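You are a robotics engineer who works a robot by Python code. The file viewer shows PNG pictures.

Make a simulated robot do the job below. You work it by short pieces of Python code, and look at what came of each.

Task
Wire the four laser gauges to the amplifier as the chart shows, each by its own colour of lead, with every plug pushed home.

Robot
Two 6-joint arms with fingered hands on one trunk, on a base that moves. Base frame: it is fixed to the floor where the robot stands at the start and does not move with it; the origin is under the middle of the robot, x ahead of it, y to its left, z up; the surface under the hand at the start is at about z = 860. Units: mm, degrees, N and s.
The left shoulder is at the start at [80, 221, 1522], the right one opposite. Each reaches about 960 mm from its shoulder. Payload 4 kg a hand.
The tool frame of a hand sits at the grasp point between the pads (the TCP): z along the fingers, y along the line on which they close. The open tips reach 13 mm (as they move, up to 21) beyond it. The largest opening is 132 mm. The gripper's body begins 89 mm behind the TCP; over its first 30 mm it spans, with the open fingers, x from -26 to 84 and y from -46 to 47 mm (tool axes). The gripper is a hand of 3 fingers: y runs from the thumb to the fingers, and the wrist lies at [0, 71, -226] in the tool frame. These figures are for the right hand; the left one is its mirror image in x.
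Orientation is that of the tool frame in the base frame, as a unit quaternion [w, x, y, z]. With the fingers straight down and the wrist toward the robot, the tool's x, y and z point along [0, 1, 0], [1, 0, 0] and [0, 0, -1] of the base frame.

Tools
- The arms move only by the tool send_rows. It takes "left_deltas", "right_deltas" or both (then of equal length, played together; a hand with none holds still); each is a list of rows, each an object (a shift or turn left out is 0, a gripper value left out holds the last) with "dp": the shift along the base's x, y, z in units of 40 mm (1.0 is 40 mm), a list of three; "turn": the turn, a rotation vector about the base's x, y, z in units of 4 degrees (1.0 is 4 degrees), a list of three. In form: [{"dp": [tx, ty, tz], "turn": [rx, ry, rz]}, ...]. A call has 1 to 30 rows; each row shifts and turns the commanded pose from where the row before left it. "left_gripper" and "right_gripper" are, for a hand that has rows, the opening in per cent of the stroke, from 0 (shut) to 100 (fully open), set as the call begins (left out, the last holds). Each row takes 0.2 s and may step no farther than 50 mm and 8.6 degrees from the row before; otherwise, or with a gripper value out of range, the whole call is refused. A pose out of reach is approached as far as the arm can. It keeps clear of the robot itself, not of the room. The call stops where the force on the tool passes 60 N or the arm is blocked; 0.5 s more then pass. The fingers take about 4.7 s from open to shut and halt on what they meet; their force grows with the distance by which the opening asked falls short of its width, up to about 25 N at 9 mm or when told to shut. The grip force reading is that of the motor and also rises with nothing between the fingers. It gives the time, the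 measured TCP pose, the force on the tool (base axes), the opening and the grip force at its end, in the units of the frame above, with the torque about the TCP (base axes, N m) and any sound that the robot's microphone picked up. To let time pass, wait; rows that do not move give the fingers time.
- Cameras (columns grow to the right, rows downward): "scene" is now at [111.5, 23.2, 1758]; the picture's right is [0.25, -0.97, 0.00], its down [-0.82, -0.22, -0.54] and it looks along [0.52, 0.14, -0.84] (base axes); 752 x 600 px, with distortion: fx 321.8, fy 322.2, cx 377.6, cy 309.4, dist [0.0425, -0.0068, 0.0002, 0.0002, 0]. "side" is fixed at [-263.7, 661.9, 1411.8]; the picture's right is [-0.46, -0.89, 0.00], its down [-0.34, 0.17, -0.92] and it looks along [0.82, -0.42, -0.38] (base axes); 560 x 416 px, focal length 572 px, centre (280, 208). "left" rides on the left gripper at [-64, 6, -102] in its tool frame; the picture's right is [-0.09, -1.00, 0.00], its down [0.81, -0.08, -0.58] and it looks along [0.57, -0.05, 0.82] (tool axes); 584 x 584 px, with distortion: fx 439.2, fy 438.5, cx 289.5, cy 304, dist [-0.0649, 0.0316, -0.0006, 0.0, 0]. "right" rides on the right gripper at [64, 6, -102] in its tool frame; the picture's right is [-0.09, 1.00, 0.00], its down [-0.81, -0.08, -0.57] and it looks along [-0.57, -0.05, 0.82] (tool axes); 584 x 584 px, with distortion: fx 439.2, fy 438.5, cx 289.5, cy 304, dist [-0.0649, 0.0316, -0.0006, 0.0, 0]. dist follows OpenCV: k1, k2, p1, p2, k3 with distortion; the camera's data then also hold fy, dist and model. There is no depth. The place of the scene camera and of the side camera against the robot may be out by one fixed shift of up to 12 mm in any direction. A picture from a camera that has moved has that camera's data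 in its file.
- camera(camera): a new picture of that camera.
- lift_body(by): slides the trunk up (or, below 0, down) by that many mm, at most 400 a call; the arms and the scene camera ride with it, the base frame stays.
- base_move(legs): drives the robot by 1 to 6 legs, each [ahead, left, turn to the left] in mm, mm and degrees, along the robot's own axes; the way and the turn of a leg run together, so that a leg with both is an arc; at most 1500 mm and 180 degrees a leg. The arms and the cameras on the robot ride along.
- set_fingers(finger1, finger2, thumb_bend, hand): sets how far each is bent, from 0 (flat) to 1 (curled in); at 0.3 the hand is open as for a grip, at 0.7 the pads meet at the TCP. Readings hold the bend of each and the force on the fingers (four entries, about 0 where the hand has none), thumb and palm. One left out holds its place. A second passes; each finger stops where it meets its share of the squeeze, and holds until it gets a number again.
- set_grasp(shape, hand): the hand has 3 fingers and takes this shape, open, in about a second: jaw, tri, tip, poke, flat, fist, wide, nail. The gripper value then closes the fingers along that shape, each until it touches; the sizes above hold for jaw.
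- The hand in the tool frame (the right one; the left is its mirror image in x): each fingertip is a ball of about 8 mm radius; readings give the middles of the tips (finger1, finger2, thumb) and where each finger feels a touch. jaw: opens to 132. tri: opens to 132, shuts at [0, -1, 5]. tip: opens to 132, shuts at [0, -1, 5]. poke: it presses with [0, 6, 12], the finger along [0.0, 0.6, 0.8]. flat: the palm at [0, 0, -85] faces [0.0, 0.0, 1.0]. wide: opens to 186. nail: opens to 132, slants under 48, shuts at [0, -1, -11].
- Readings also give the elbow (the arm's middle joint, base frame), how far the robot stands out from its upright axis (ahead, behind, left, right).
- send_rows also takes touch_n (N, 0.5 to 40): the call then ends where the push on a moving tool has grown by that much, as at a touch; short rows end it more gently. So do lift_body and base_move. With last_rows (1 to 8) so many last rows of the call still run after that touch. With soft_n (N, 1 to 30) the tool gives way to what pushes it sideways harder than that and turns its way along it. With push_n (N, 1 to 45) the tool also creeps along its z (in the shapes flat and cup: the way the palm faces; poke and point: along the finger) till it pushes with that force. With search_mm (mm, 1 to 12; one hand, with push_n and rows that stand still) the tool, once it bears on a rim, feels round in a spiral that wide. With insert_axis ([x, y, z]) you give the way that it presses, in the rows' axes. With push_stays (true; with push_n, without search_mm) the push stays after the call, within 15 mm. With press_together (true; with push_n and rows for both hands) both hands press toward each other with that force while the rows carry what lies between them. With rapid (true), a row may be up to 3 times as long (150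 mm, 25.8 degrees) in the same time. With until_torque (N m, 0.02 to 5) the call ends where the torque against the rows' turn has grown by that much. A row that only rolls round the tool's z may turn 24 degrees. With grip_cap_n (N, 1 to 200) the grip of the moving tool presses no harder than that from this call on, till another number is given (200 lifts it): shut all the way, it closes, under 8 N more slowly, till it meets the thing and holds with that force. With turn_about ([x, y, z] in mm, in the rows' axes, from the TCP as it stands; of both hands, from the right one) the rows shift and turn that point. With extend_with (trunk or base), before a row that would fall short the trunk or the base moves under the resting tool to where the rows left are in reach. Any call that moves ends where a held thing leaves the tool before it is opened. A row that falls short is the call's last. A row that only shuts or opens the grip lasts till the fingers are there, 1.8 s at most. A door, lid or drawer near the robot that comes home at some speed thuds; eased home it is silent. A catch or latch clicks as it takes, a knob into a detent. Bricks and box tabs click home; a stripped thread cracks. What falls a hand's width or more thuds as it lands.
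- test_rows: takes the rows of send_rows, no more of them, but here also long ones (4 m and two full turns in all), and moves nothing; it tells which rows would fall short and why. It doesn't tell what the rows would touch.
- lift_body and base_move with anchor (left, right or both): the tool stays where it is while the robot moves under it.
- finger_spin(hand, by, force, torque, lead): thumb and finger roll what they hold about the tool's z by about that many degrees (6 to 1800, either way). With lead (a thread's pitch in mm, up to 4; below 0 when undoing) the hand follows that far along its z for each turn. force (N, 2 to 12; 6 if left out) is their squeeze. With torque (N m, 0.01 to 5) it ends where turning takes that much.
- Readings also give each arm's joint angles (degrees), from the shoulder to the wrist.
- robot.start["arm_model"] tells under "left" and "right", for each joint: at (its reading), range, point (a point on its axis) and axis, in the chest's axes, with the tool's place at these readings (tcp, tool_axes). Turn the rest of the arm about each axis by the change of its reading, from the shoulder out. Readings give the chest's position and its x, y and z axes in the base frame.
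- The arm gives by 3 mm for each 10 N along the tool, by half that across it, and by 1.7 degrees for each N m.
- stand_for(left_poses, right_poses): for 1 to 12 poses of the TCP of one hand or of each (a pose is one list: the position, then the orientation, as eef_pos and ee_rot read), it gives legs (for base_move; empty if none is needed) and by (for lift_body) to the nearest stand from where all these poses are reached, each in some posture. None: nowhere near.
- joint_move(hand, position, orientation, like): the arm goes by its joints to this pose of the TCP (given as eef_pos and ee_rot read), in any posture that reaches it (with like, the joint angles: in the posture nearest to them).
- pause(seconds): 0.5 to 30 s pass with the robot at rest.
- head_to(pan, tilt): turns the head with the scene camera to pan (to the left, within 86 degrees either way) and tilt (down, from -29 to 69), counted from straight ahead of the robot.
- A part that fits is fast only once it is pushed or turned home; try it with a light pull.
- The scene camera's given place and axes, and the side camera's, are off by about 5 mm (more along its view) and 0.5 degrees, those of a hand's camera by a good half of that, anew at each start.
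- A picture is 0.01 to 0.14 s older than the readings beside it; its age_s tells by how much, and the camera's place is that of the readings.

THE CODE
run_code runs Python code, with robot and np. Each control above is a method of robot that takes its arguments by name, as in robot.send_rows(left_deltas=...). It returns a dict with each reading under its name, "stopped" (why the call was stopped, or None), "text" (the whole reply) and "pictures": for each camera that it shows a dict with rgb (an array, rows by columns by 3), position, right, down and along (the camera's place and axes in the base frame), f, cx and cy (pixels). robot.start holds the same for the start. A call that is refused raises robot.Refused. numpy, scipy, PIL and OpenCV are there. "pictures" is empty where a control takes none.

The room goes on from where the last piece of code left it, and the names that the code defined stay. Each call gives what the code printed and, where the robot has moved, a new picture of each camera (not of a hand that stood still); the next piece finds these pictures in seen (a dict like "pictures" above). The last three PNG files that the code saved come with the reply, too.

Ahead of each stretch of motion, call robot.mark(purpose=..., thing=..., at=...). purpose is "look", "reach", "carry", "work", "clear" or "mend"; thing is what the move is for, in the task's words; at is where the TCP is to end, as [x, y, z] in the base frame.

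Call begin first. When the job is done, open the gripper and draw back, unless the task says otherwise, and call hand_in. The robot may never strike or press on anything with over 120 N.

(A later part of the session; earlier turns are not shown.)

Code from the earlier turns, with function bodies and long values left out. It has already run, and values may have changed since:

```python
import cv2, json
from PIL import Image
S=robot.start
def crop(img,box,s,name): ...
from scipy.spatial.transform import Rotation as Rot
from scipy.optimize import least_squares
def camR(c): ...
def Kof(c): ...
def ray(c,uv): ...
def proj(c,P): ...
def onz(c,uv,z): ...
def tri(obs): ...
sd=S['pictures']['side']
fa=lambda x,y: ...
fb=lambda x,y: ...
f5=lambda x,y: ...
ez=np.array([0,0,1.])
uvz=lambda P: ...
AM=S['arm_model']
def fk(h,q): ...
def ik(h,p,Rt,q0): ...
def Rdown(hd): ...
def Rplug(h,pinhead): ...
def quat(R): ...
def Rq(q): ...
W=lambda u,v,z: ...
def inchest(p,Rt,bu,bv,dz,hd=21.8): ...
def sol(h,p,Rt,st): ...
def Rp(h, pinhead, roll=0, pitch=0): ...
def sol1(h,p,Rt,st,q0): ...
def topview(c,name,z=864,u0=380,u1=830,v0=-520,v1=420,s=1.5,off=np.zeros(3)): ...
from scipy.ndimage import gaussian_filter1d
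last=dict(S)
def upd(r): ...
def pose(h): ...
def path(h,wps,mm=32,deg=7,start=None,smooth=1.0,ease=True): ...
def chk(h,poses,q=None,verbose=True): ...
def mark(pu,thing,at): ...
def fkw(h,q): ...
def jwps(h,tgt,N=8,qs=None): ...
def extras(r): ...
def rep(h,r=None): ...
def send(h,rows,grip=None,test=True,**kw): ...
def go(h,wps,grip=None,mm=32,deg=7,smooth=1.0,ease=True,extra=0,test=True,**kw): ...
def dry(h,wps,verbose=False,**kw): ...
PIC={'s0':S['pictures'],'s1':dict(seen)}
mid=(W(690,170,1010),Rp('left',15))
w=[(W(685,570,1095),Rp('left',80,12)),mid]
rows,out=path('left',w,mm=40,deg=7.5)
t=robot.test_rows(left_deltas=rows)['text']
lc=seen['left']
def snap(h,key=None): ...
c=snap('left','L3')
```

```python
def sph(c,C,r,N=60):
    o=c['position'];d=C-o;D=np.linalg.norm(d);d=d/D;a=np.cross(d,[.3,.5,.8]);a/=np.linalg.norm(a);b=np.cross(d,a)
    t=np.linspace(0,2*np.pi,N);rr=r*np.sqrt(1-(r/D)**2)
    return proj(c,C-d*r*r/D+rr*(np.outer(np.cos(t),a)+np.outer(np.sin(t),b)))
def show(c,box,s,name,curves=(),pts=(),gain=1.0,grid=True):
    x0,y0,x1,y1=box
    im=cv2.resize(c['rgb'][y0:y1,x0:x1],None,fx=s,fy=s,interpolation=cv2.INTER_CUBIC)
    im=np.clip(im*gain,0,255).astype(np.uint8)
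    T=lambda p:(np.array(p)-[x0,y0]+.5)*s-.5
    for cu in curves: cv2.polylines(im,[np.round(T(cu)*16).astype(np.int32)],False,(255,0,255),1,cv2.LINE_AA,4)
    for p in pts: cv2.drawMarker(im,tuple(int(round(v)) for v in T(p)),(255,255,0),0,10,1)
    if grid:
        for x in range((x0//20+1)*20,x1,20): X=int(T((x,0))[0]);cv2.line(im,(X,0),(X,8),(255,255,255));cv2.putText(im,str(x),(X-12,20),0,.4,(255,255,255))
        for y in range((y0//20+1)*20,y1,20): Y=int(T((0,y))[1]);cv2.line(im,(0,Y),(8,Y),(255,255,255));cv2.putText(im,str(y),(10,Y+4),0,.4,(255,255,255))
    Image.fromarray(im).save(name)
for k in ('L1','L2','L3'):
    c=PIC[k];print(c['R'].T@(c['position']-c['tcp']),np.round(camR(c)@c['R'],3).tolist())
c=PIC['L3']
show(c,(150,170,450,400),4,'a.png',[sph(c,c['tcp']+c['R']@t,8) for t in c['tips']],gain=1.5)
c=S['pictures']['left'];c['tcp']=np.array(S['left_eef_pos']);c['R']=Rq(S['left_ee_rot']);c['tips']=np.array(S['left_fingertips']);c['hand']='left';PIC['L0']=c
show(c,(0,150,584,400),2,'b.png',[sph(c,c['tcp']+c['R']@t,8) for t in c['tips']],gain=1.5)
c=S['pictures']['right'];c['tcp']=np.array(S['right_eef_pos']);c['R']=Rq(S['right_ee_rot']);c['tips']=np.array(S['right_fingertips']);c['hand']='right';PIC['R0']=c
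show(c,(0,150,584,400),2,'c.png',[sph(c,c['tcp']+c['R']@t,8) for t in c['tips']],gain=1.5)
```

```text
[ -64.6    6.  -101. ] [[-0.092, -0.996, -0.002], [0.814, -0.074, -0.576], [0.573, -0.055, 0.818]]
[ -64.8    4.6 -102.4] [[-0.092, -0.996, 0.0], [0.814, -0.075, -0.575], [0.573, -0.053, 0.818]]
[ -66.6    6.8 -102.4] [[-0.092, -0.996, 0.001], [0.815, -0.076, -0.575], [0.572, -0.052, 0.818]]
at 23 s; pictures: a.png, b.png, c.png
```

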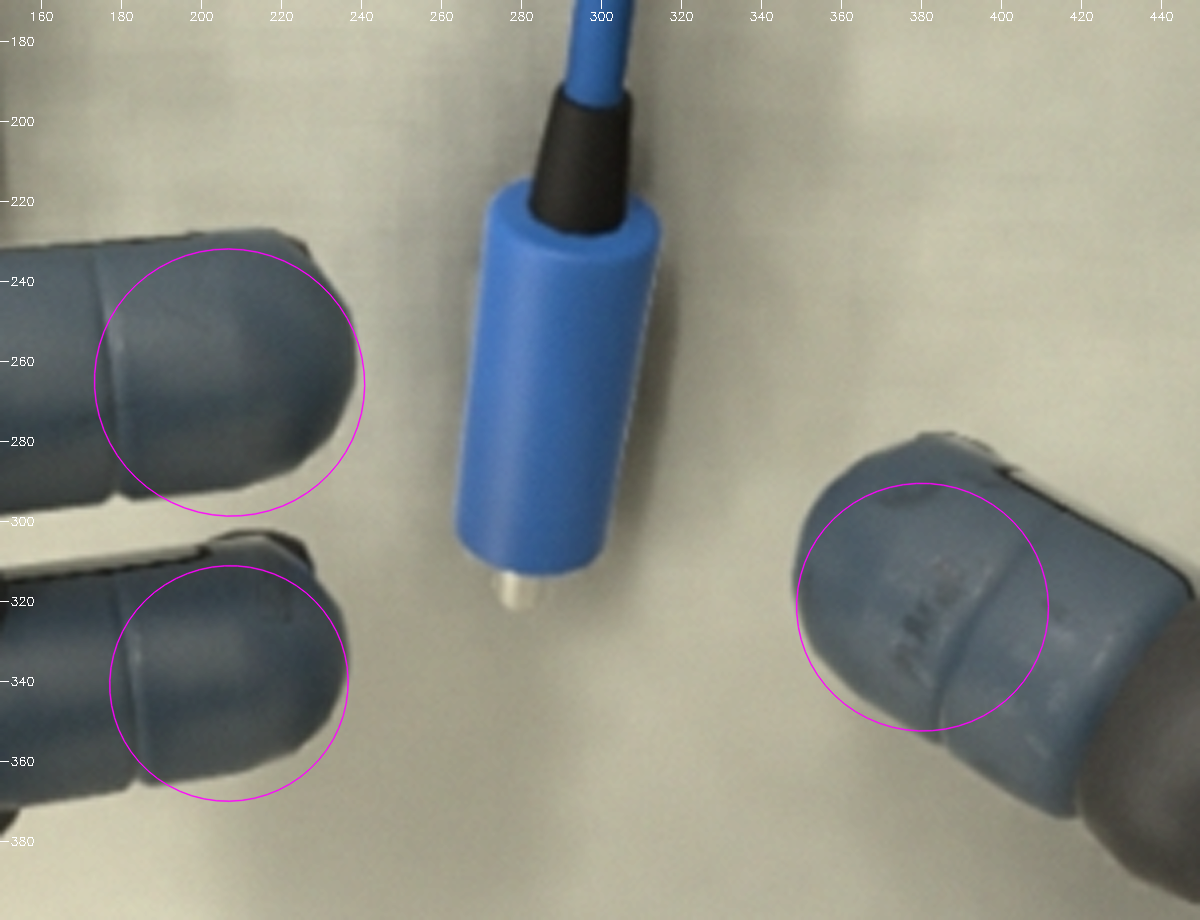

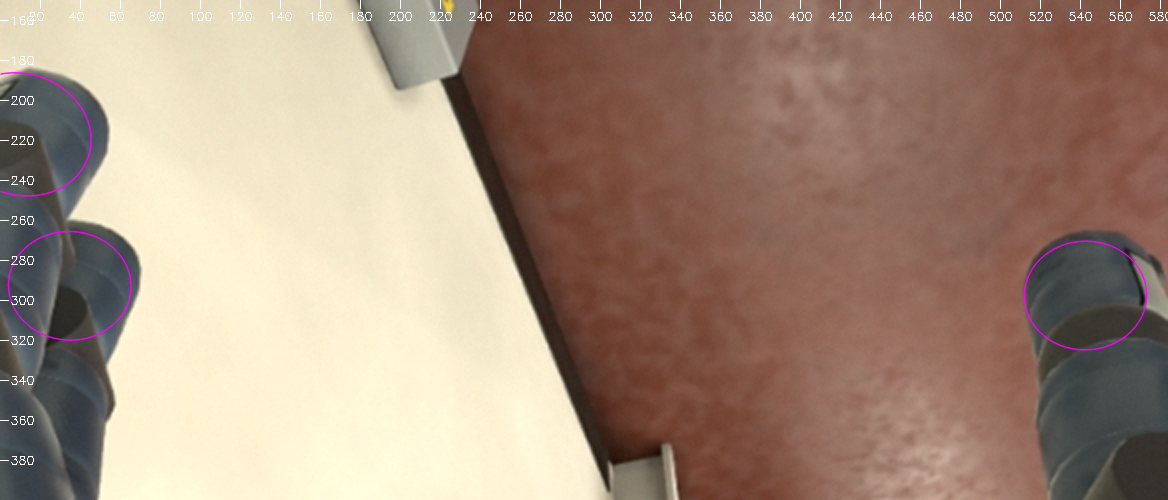

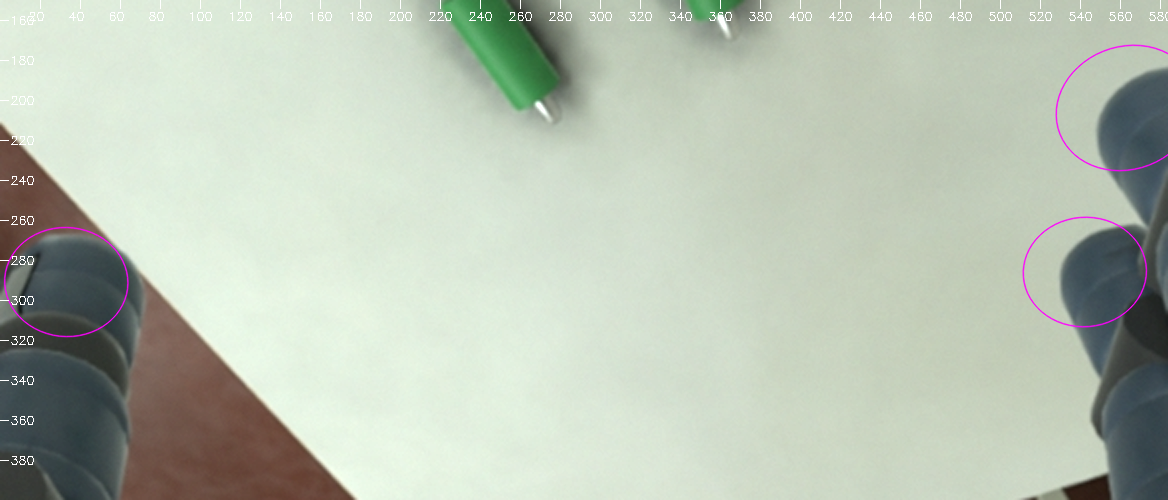

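```python
from scipy.ndimage import map_coordinates
from scipy.spatial import ConvexHull
def circ(C,ax,r,N=48):
    a=np.cross(ax,ez);a/=np.linalg.norm(a);b=np.cross(ax,a);t=np.linspace(0,2*np.pi,N,endpoint=False)
    return C+r*(np.outer(np.cos(t),a)+np.outer(np.sin(t),b))
def axv(hd,el=0):
    a=np.radians(hd);e=np.radians(el);return np.array([np.cos(a)*np.cos(e),np.sin(a)*np.cos(e),np.sin(e)])
def hull(c,C,ax,L,r,ch=.6):
    P=np.r_[circ(C-ax*L/2,ax,r-ch),circ(C-ax*(L/2-ch),ax,r),circ(C+ax*(L/2-ch),ax,r),circ(C+ax*L/2,ax,r-ch)]
    uv=proj(c,P);return uv[ConvexHull(uv).vertices]
def sdist(H,pts):
    e=np.roll(H,-1,0)-H;nn=np.c_[e[:,1],-e[:,0]];nn/=np.linalg.norm(nn,axis=1)[:,None]+1e-12
    return ((pts[:,None,:]-H[None])*nn[None]).sum(2).max(1)
def chroma(img,col):
    f=cv2.GaussianBlur(img.astype(np.float32),(0,0),.6);R,G,B=f[...,0],f[...,1],f[...,2]
    return {'b':B-R,'g':G-(R+B)/2,'r':R-G,'y':R-B}[col]
def edges(c,H,col,w=6,minc=22):
    ch=chroma(c['rgb'],col);gray=c['rgb'].astype(np.float32).mean(2)
    Hc=np.r_[H,H[:1]];s=np.r_[0,np.cumsum(np.linalg.norm(np.diff(Hc,axis=0),axis=1))];o=[]
    at=lambda t:np.array([np.interp(t%s[-1],s,Hc[:,0]),np.interp(t%s[-1],s,Hc[:,1])])
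    for t in np.arange(0,s[-1],2.):
        p=at(t);e=at(t+1)-at(t-1);nn=np.array([e[1],-e[0]]);nn/=np.linalg.norm(nn)
        d=np.arange(-w-3,w+3.01,.25);Q=p+d[:,None]*nn
        if Q.min()<0 or Q[:,0].max()>ch.shape[1]-1 or Q[:,1].max()>ch.shape[0]-1: continue
        v=map_coordinates(ch,[Q[:,1],Q[:,0]],order=1);g=-gaussian_filter1d(v,3,order=1);i=12+np.argmax(g[12:-12])
        if i in (12,len(d)-13) or v[i-10]-v[i+10]<minc or v[i+12]>.45*v[i-10]: continue
        o.append(Q[i])
    return np.array(o)
def fitplug(c,col,C0,hd0,L=33,r=7,free=(),el0=0,ws=(14,6,4)):
    names=['x','y','hd']+list(free);val=dict(x=C0[0],y=C0[1],z=C0[2],hd=hd0,el=el0,L=L,r=r)
    def Hf(x):
        v=dict(val);v.update(zip(names,x));return hull(c,np.array([v['x'],v['y'],v['z']]),axv(v['hd'],v['el']),v['L'],v['r'])
    x=np.array([val[k] for k in names],float)
    for w in ws:
        E=edges(c,Hf(x),col,w)
        s=least_squares(lambda x:sdist(Hf(x),E),x,loss='cauchy',f_scale=w/7,diff_step=None,x_scale=1.);x=s.x
    val.update(zip(names,x));res=s.fun
    return dict(C=np.array([val['x'],val['y'],val['z']]),hd=val['hd'],el=val['el'],L=val['L'],r=val['r'],H=Hf(x),E=E,n=int((abs(res)<1).sum()),med=float(np.median(abs(res))))
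def pf(f): print('C',uvz(f['C']),'hd %.1f el %.1f L %.2f r %.2f n %d/%d med %.2f'%(f['hd'],f['el'],f['L'],f['r'],f['n'],len(f['E']),f['med']))
for z in (862,867,872):
    f2=fitplug(PIC['L2'],'b',onz(PIC['L2'],(281,283),z),-70,free=('L','r'));pf(f2)
    f3=fitplug(PIC['L3'],'b',onz(PIC['L3'],(289,266),z),-70,free=('L','r'));pf(f3)
f3=fitplug(PIC['L3'],'b',onz(PIC['L3'],(289,266),867),-70,free=('L','r'))
c=PIC['L3'];ax=axv(f3['hd'])
show(c,(230,180,350,340),6,'a.png',[np.r_[f3['H'],f3['H'][:1]],proj(c,circ(f3['C']+ax*(f3['L']/2+8),ax,2.5))],f3['E'][::3],gain=1.5)
for uv,hd in (((347,122),-69),((250,171),-62)): pf(fitplug(PIC['R0'],'g',onz(PIC['R0'],uv,867),hd,free=('L','r')))
```

```text
C [ 714.8 -233.4  862. ] hd -71.8 el 0.0 L 33.49 r 6.93 n 80/80 med 0.02
C [ 713.  -232.8  862. ] hd -71.9 el 0.0 L 33.53 r 7.06 n 116/116 med 0.02
C [ 714.2 -229.8  867. ] hd -71.8 el 0.0 L 32.59 r 6.74 n 80/80 med 0.02
C [ 713.  -229.4  867. ] hd -72.0 el 0.0 L 32.26 r 6.78 n 116/116 med 0.01
C [ 713.6 -226.3  872. ] hd -71.8 el 0.0 L 31.71 r 6.54 n 80/80 med 0.02
C [ 713.1 -226.   872. ] hd -71.9 el 0.0 L 30.98 r 6.51 n 116/116 med 0.01
C [ 591.9 -365.6  867. ] hd -68.3 el 0.0 L 31.40 r 7.01 n 93/98 med 0.04
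C [ 538.8 -365.2  867. ] hd -62.0 el 0.0 L 31.63 r 7.06 n 89/92 med 0.02
at 23 s; pictures: a.png
```

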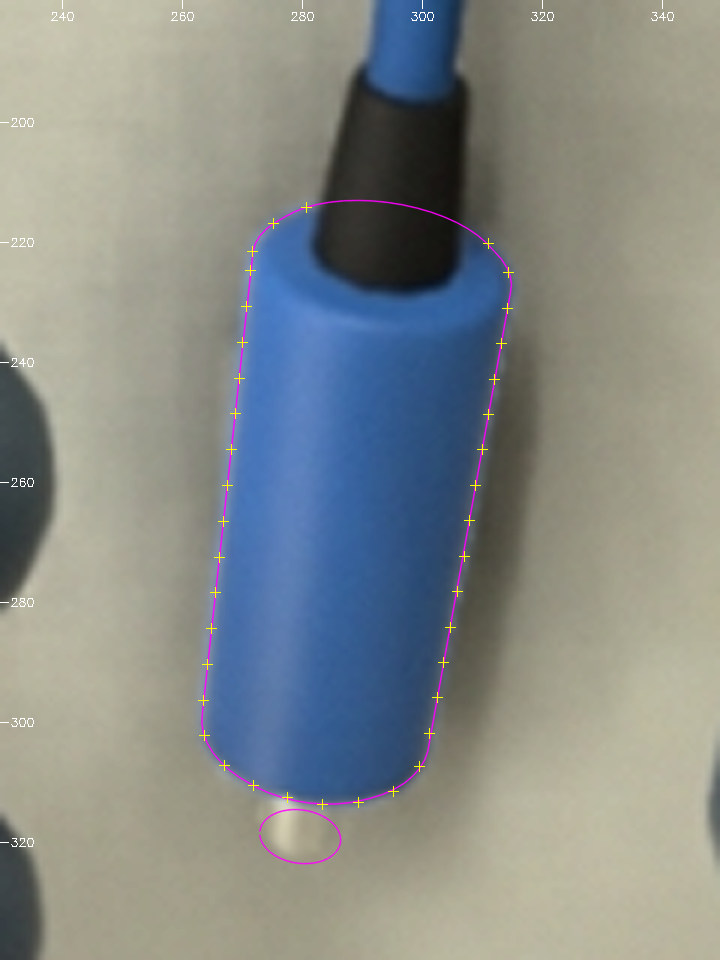

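```python
r=robot.camera(camera='left');print(r.keys());print(r['text'][:600])
print(r['pictures']['left']['position'],PIC['L3']['position'],PIC['L3']['tcp'])
p,R=fkw('left',last['left_joint angles']);print(p,p+R@[-64,6,-102])
print(robot.test_rows(left_deltas=[{'dp':[0,0,0]}])['text']);print(PIC['L3']['tcp']+PIC['L3']['tips']@PIC['L3']['R'].T)
```

```text
dict_keys(['stopped', 'text', 'taken', 'pictures'])
taken
[717.5 128.6 989.1] [717.5 128.6 989.1] [745.9  60.4 891.6]
[742.1  59.9 893.7] [715.1 125.4 991.3]
every row is in reach
left fingertips at the last pose, as now bent (base frame): [[721.0, 66.0, 903.0], [730.0, 43.0, 905.0], [768.0, 70.0, 904.0]]
[[721.4  65.2 902.2]
 [729.1  42.6 903.5]
 [767.2  69.3 903. ]]
at 23 s; pictures: scene, side
```

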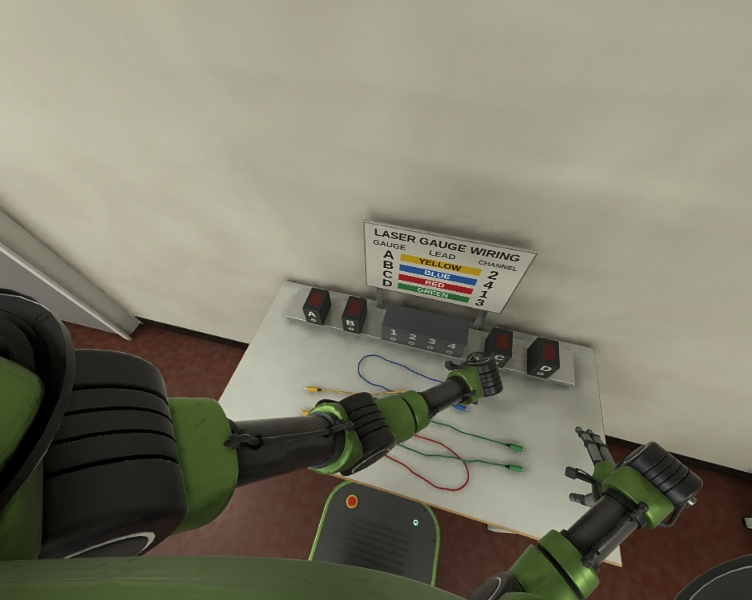

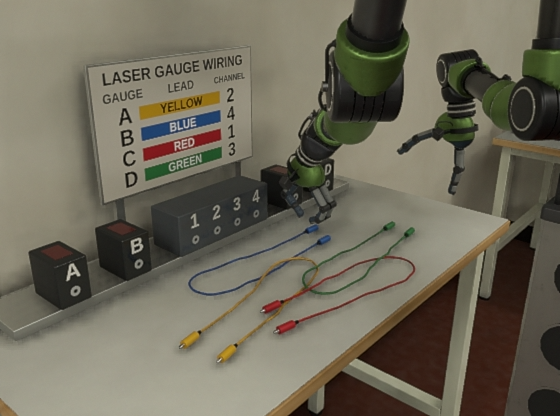

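```python
RCT={h:camR(PIC[k])@PIC[k]['R'] for h,k in (('left','L2'),('right','R0'))}
CT={'left':np.array([-65.2,6.5,-103.]),'right':np.array([64,2,-103.])}
REL={'left':[PIC[k]['R'].T@(PIC[k]['position']-PIC[k]['tcp']) for k in ('L0','L1','L2','L3')]+[np.array([-64,6,-102.])]*2,'right':[PIC['R0']['R'].T@(PIC['R0']['position']-PIC['R0']['tcp'])]+[np.array([64,6,-102.])]*2}
def fix(c):
    h=c['hand'];c=dict(c)
    if 'raw' not in c: c['raw']=(c['position'],camR(c),c['tcp'],c['R'])
    pos,Rc,tcp,R=c['raw']
    R2=Rot.from_matrix([R,Rc.T@RCT[h]]).mean().as_matrix()
    t=.5*tcp+.5*(pos-R2@np.mean(REL[h],0))
    c['tcp'],c['R']=t,R2;c['position']=t+R2@CT[h];c['right'],c['down'],c['along']=RCT[h]@R2.T
    return c
def look(h,key):
    c=snap(h);REL[h].append(c['R'].T@(c['position']-c['tcp']));c=fix(c);PIC[key]=c
    last[h+'_eef_pos']=list(c['tcp']);last[h+'_ee_rot']=quat(c['R']);return c
for k in ('L0','L1','L2','L3'): PIC[k]=fix(PIC[k])
c=PIC['L3'];last['left_eef_pos']=list(c['tcp']);last['left_ee_rot']=quat(c['R'])
pf(fitplug(PIC['L2'],'b',W(713,-230,867),-72,free=('L','r')))
f=fitplug(c,'b',W(713,-230,867),-72,free=('L','r'));pf(f)
TIP=np.array([0,-.3,-11.2])
def grasp_pose(h,f,z,back=7,roll=2,pitch=4):
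    R=Rp(h,f['hd'],roll,pitch);m=f['C']-axv(f['hd'])*back;m[2]=868
    m=m-R[:,2]*(z-868)
    return m-R@TIP,R
g=grasp_pose('left',f,873);mark('reach','blue lead, first plug',g[0])
go('left',[g],mm=14)
c=look('left','L4');f4=fitplug(c,'b',f['C'],f['hd'],free=('L','r'));pf(f4);print('in tool',c['R'].T@(f4['C']-c['tcp']))
```

```text
C [ 713.  -230.3  867. ] hd -71.8 el 0.0 L 32.77 r 6.78 n 80/80 med 0.02
C [ 712.9 -230.7  867. ] hd -71.9 el 0.0 L 32.54 r 6.84 n 116/116 med 0.01
t 24.8 stop None | uvz [ 711.8 -224.5  862.7] F(uvz) [ 0.1 -0.4 -0.1] M [-0.03, 0.01, 0.02] w 28.3 grip 0.1 ff [0.0, 0.1, 0.0, 0.0, 0.0, 0.0] tips [[-12.1, 21.7, -10.8], [11.8, 22.2, -10.4], [-0.3, -22.7, -12.2]] {"left joints allow a turn about the tool's z of": [30.0, -10.0]}
C [ 712.  -230.2  867. ] hd -71.9 el 0.0 L 32.63 r 6.88 n 137/137 med 0.04
in tool [ 6.   0.4 -4.4]
at 25 s; pictures: scene, left, side
```

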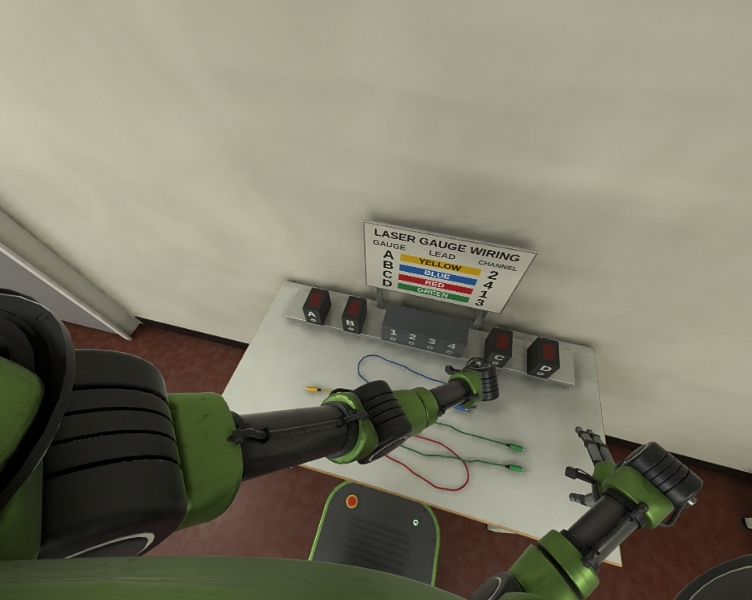

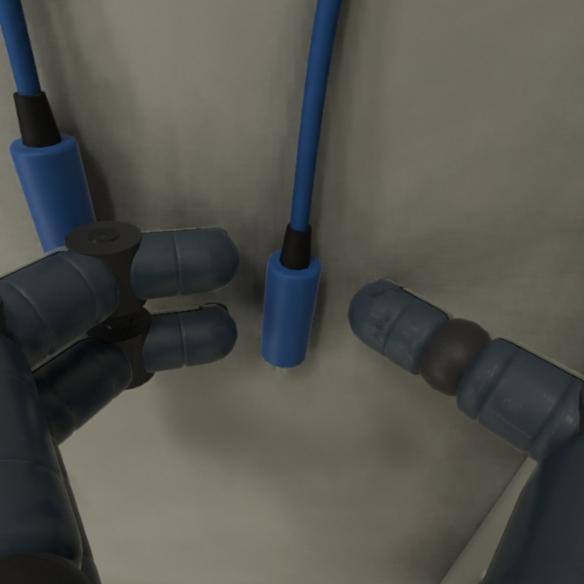

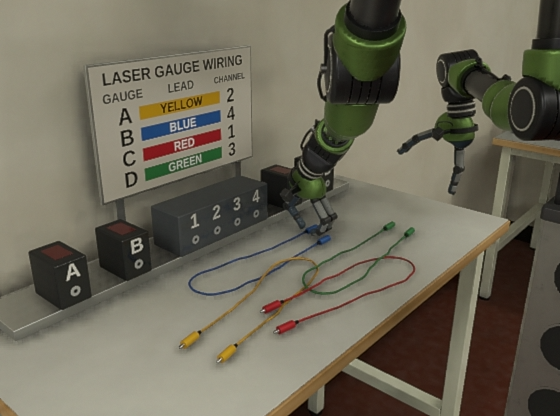

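```python
Z={'dp':[0,0,0]}
r=send('left',[Z]*3,test=False,push_n=3);print(r['text'][-500:])
c=look('left','L5');f4=fitplug(c,'b',f['C'],f['hd'],free=('L','r'));pf(f4);print('in tool',c['R'].T@(f4['C']-c['tcp']),uvz(c['tcp']))
```

```text
t 25.9 stop None | uvz [ 711.7 -225.   858.6] F(uvz) [0.2 0.7 2.7] M [0.04, -0.02, 0.0] w 28.3 grip 0.1 ff [0.0, 0.0, 0.1, 0.0, 2.7, 0.1] tips [[-12.1, 21.7, -10.8], [11.8, 22.2, -10.4], [-0.3, -22.7, -12.2]] {'left_mean force': [-0.27, 0.31, 0.83], 'left_touch': [None, None, [-5.2, -22.0, -2.8]], 'right_mean force': [-0.16, 0.09, -0.16], "left joints allow a turn about the tool's z of": [30.0, -10.0]}
2.9, 73.5, 4.6], [-12.3, 73.7, 4.2], [0.1, -74.5, 4.0]]
right_joint angles: [40.7, -15.1, 0.0, 113.2, -7.9, -106.9, -42.9]
right_elbow: [318.5, -126.8, 1212.3]
left joints allow a turn about the tool's z of: [30.0, -10.0]
trunk travel left (down, up): [-836.0, 4.0]
robot x, y, heading: [220.5, 24.8, 21.6]
stands out: [577.0, 290.0, 320.0, 462.0]
chest position: [224.3, 27.9, 1584.0]
chest axes: [[0.93, 0.3675, -0.0014], [-0.3675, 0.93, 0.001], [0.0017, -0.0004, 1.0]]
head pan, tilt: [14.8, 57.4]
C [ 712.2 -229.8  867. ] hd -72.0 el 0.0 L 32.55 r 6.86 n 139/139 med 0.22
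in tool [ 5.5  0.8 -7.6] [ 713.  -224.8  859. ]
at 26 s; pictures: scene, left, side
```

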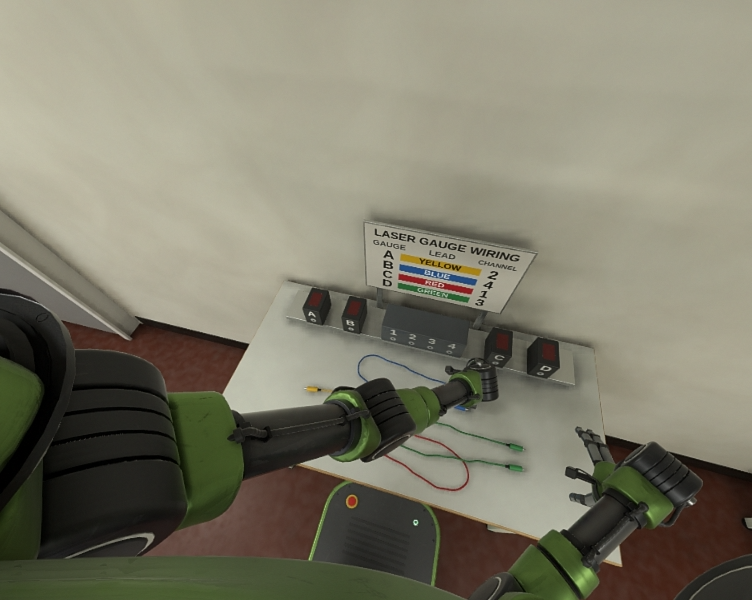

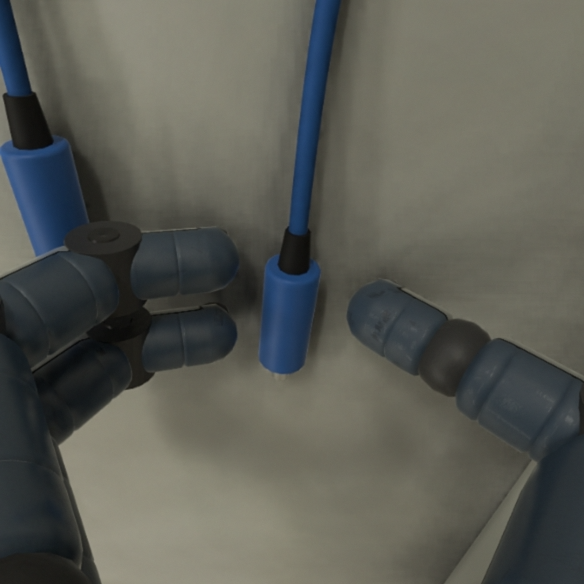

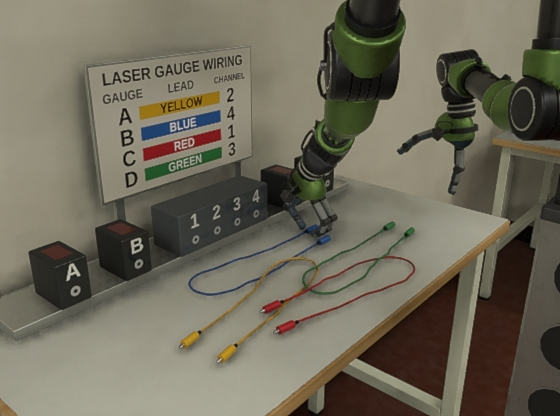

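```python
r=send('left',[Z]*3,grip=0,test=False,push_n=3,grip_cap_n=5)
def toolcam(c):
    # camera in a tool-fixed frame with X toward the pin and Z up
    h=c['hand'];F=np.diag([1,-1,-1.]) if h=='left' else np.diag([-1,1,-1.])
    d=dict(c);d['position']=F@CT[h];d['right'],d['down'],d['along']=RCT[h]@F;return d,F
def inhand(c,col,C0=(6,0,8),hd0=0,el0=-4,free=('z','el'),L=32.4,r=6.85,name=None):
    d,F=toolcam(c);f=fitplug(d,col,np.array(C0,float),hd0,L=L,r=r,free=free,el0=el0)
    f['Ct']=F@f['C'];f['at']=F@axv(f['hd'],f['el'])
    print('in hand C',f['C'],'yaw %.1f el %.1f L %.1f r %.2f n %d/%d med %.2f'%(f['hd'],f['el'],f['L'],f['r'],f['n'],len(f['E']),f['med']))
    if name: show(c,(190,190,400,430),4,name,[np.r_[f['H'],f['H'][:1]]],gain=1.5)
    return f
c=look('left','L6');ih=inhand(c,'b',name='a.png')
```

```text
t 27.5 stop None | uvz [ 712. -227.  860.] F(uvz) [-0.3  0.2  1.7] M [0.01, 0.0, 0.02] w 9.6 grip 5.1 ff [2.2, 2.3, 0.0, 0.0, 5.6, 0.0] tips [[-11.5, 12.3, -11.1], [11.8, 11.9, -10.3], [-0.3, -13.5, -12.6]] {'left_mean force': [0.34, -0.57, 2.13], 'left_touch': [[-8.8, 7.6, -9.1], [11.2, 6.0, -8.3], [-0.3, -8.0, -8.6]], 'right_mean force': [-0.4, -0.1, 0.05], "left joints allow a turn about the tool's z of": [30.0, -10.0]}
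in hand C [6.4 0.8 7. ] yaw 0.6 el -1.0 L 32.4 r 6.85 n 82/100 med 0.21
at 28 s; pictures: scene, left, side, a.png
```

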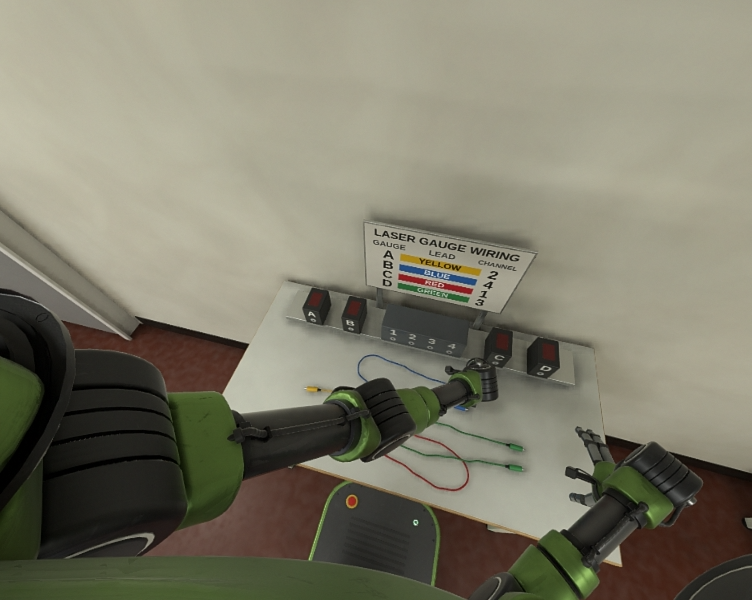

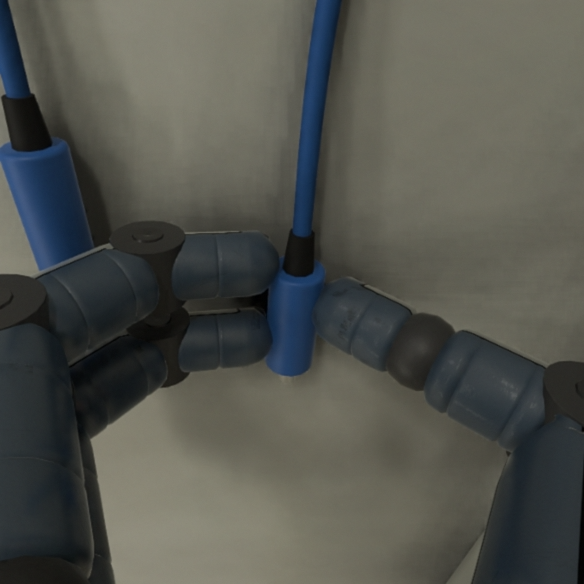

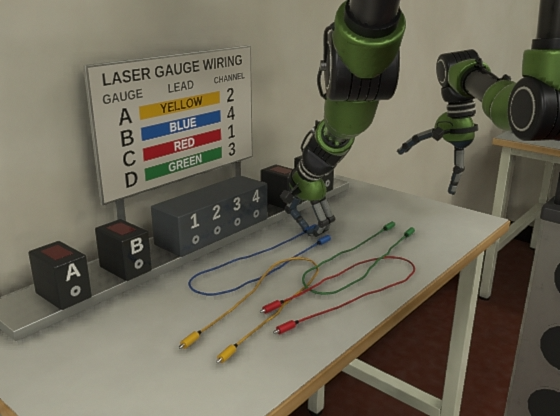

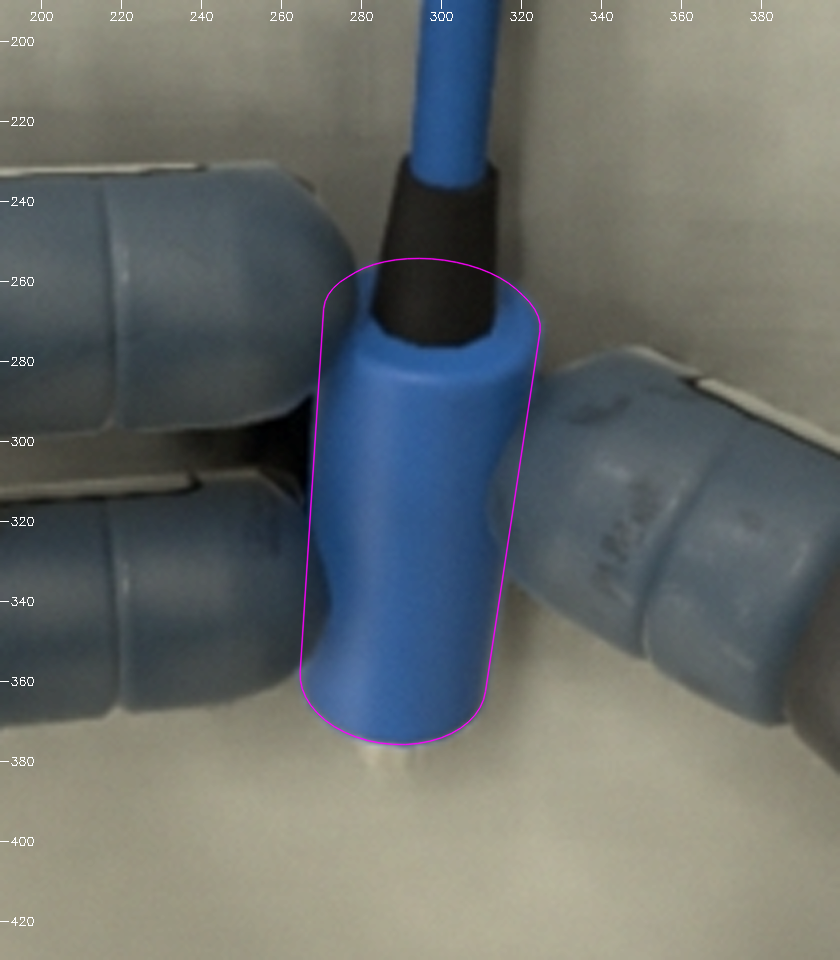

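```python
mark('carry','blue plug to gauge B',W(760,178,897))
r=send('left',[{'dp':[0,0,.1]},{'dp':[0,0,.2]},{'dp':[0,0,.2]},{'dp':[0,0,.2]}],grip=0,grip_cap_n=15)
c=look('left','L7');ih=inhand(c,'b',name='a.png')
```

```text
t 29.0 stop None | uvz [ 712.9 -225.5  888.6] F(uvz) [-0.2  0.2  0.5] M [-0.02, 0.01, 0.0] w 8.2 grip 10.0 ff [4.9, 4.5, 0.0, 0.0, 9.6, 0.1] tips [[-11.5, 12.3, -11.1], [11.8, 11.9, -10.3], [0.1, -12.6, -13.0]] {'left_touch': [[-9.4, 7.5, -9.4], [11.0, 5.8, -8.5], [0.1, -7.6, -10.1]], "left joints allow a turn about the tool's z of": [30.0, -30.0]}
in hand C [6.8 0.8 6.5] yaw 2.0 el -0.1 L 32.4 r 6.85 n 76/88 med 0.20
at 29 s; pictures: scene, left, side, a.png
```

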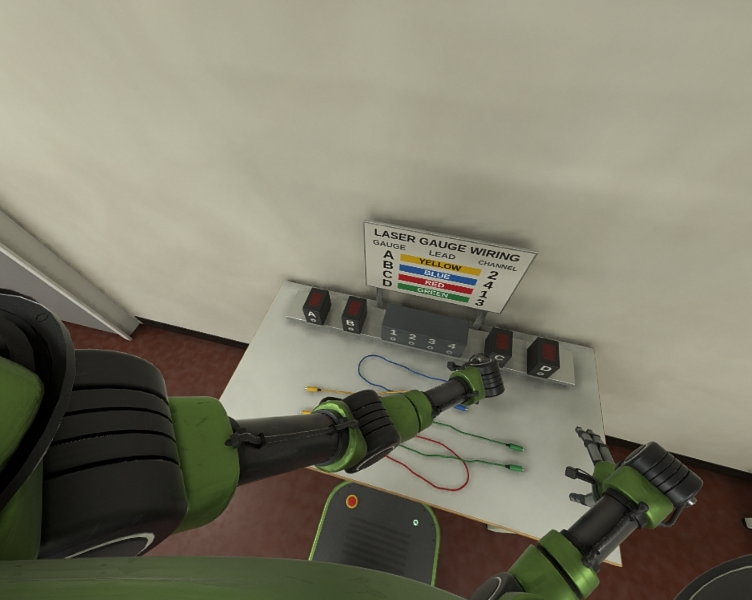

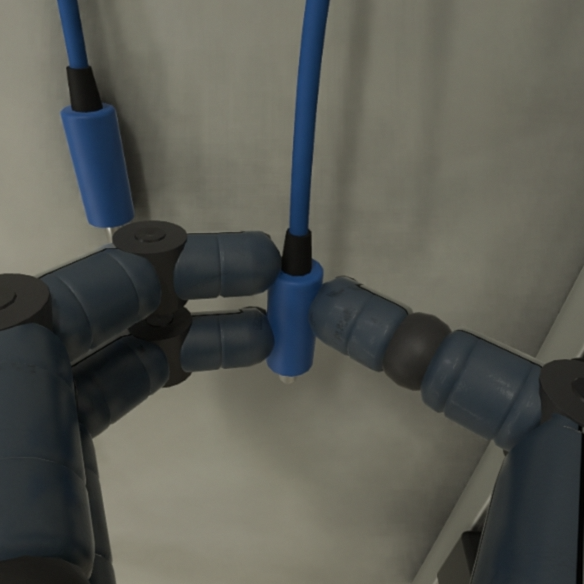

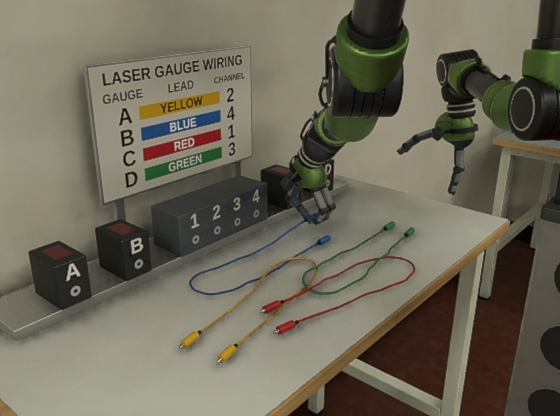

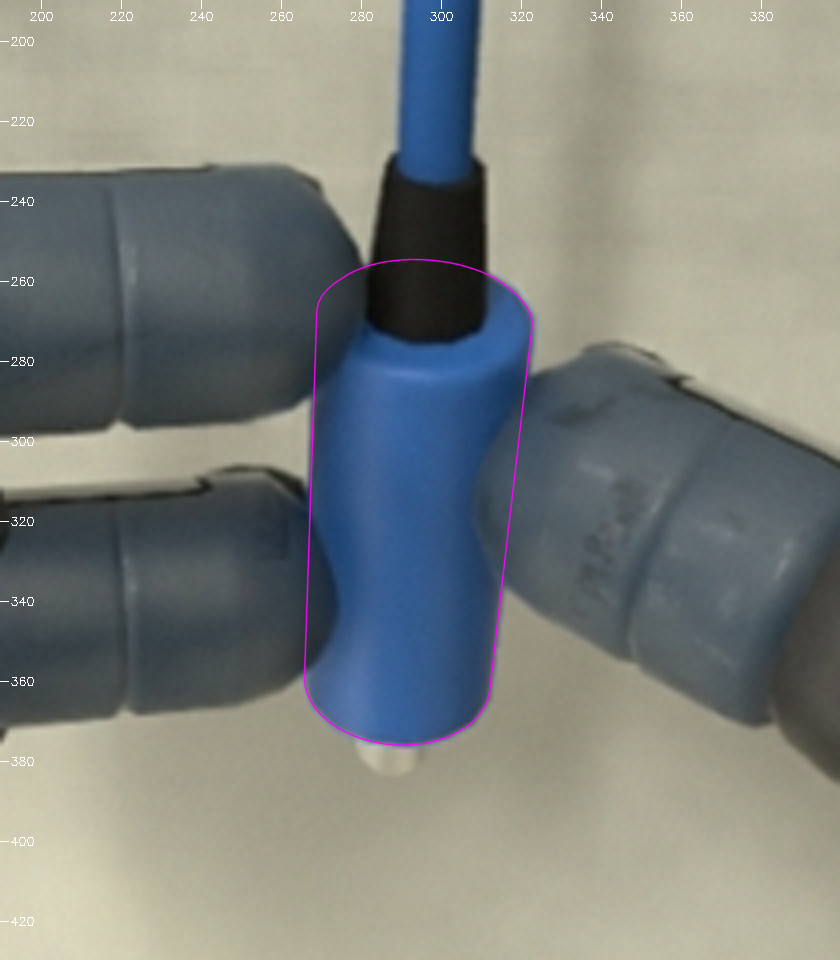

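```python
def edges(c,H,col,w=6,minc=22):
    ch=chroma(c['rgb'],col)
    Hc=np.r_[H,H[:1]];s=np.r_[0,np.cumsum(np.linalg.norm(np.diff(Hc,axis=0),axis=1))];o=[]
    at=lambda t:np.array([np.interp(t%s[-1],s,Hc[:,0]),np.interp(t%s[-1],s,Hc[:,1])])
    bl=chroma(c['rgb'],'b')
    for t in np.arange(0,s[-1],1.5):
        p=at(t);e=at(t+1)-at(t-1);nn=np.array([e[1],-e[0]]);nn/=np.linalg.norm(nn)
        d=np.arange(-w-3,w+3.01,.25);Q=p+d[:,None]*nn
        if Q.min()<0 or Q[:,0].max()>ch.shape[1]-1 or Q[:,1].max()>ch.shape[0]-1: continue
        v=map_coordinates(ch,[Q[:,1],Q[:,0]],order=1);g=-gaussian_filter1d(v,3,order=1);i=12+np.argmax(g[12:-12])
        if i in (12,len(d)-13) or v[i-10]-v[i+10]<minc or v[i+12]>.45*v[i-10]: continue
        if map_coordinates(bl,[[Q[i+12,1]],[Q[i+12,0]]],order=1)[0]>c.get('fb',2): continue
        dd=.5*(g[i-1]-g[i+1])/(g[i-1]-2*g[i]+g[i+1]-1e-9)
        o.append(Q[i]+nn*.25*dd)
    return np.array(o)
for k in ('L4','L5','L6','L7'):
    c=PIC[k];print(k,'tool X elevation %.1f'%np.degrees(np.arcsin(c['R'][2,0])),uvz(c['tcp']))
    ih=inhand(c,'b',C0=(6,0,6));print('   world',uvz(c['tcp']+c['R']@ih['Ct']))
for k in ('L3','L4','L5'): pf(fitplug(PIC[k],'b',f['C'],f['hd'],free=('L','r','el')))
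show(c,(230,220,360,400),6,'a.png',[np.r_[ih['H'],ih['H'][:1]]],ih['E'][::2],gain=1.5)
sdn=seen['side'];show(sdn,(270,180,350,250),12,'b.png',gain=1.3)
```

```text
L4 tool X elevation 3.8 [ 712.5 -224.5  862.2]
in hand C [ 5.7 -0.4  4.9] yaw -0.4 el -3.7 L 32.4 r 6.85 n 183/183 med 0.10
   world [ 712.  -229.8  867.5]
L5 tool X elevation 3.8 [ 713.  -224.8  859. ]
in hand C [ 5.3 -0.8  7.9] yaw -0.4 el -3.7 L 32.4 r 6.85 n 186/186 med 0.13
   world [ 712.2 -229.6  867.3]
L6 tool X elevation 3.8 [ 712.5 -225.6  859.1]
in hand C [5.8 0.7 7.8] yaw 0.7 el -2.4 L 32.4 r 6.85 n 85/85 med 0.10
   world [ 713.3 -230.9  867.2]
L7 tool X elevation 3.8 [ 712.7 -225.1  888.1]
in hand C [6.7 0.8 6.6] yaw 2.0 el -0.2 L 32.4 r 6.85 n 92/92 med 0.10
   world [ 713.3 -231.4  895.1]
C [ 712.9 -230.7  867. ] hd -71.9 el -0.5 L 32.65 r 6.85 n 155/155 med 0.07
C [ 712.  -230.3  867. ] hd -71.9 el -1.1 L 32.97 r 6.88 n 182/182 med 0.10
C [ 712.2 -229.9  867. ] hd -71.9 el -1.4 L 33.00 r 6.86 n 185/185 med 0.11
at 29 s; pictures: a.png, b.png
```

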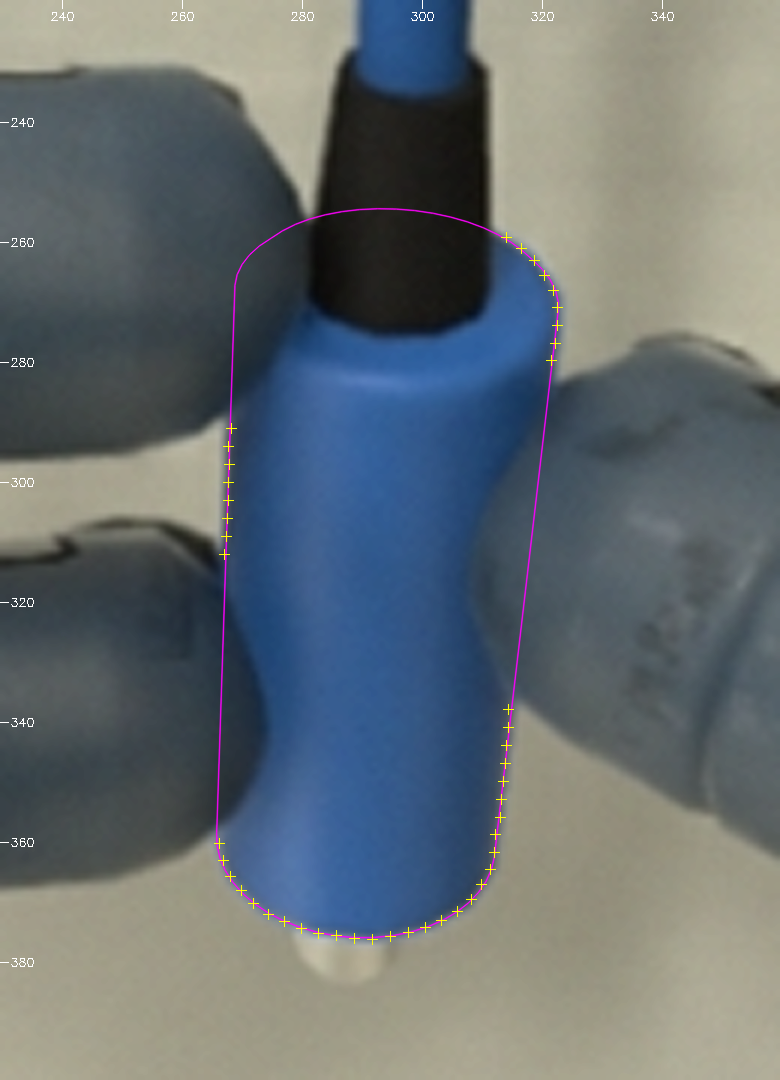

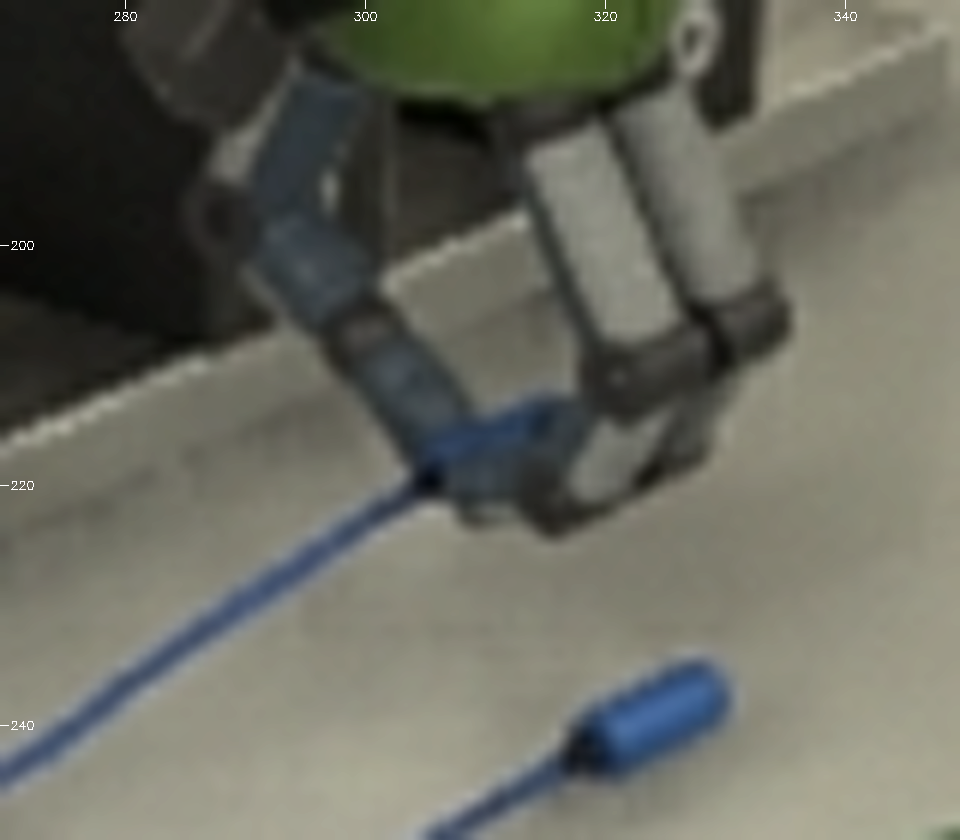

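```python
w=[(W(705,-150,965),Rp('left',-50,0,2)),(W(705,40,985),Rp('left',0,0,1)),(W(730,177,925),Rp('left',20,0,1))]
go('left',w,mm=28,deg=6)
c=look('left','L8');ih=inhand(c,'b',el0=0)
```

```text
t 33.3 stop None | uvz [729.6 177.3 924.7] F(uvz) [-0.3 -0.3 -0.4] M [-0.04, 0.02, 0.0] w 7.9 grip 10.5 ff [5.0, 4.2, 0.1, 0.0, 9.6, 0.0] tips [[-11.5, 12.3, -11.1], [11.5, 11.1, -11.2], [-0.3, -13.4, -12.2]] {'left_touch': [[-9.6, 7.5, -9.2], [11.9, 6.5, -9.4], [-0.4, -7.4, -9.7]], "left joints allow a turn about the tool's z of": [80.0, -60.0]}
in hand C [6.1 1.  7.4] yaw 2.8 el -1.6 L 32.4 r 6.85 n 92/92 med 0.10
at 33 s; pictures: scene, left, side
```

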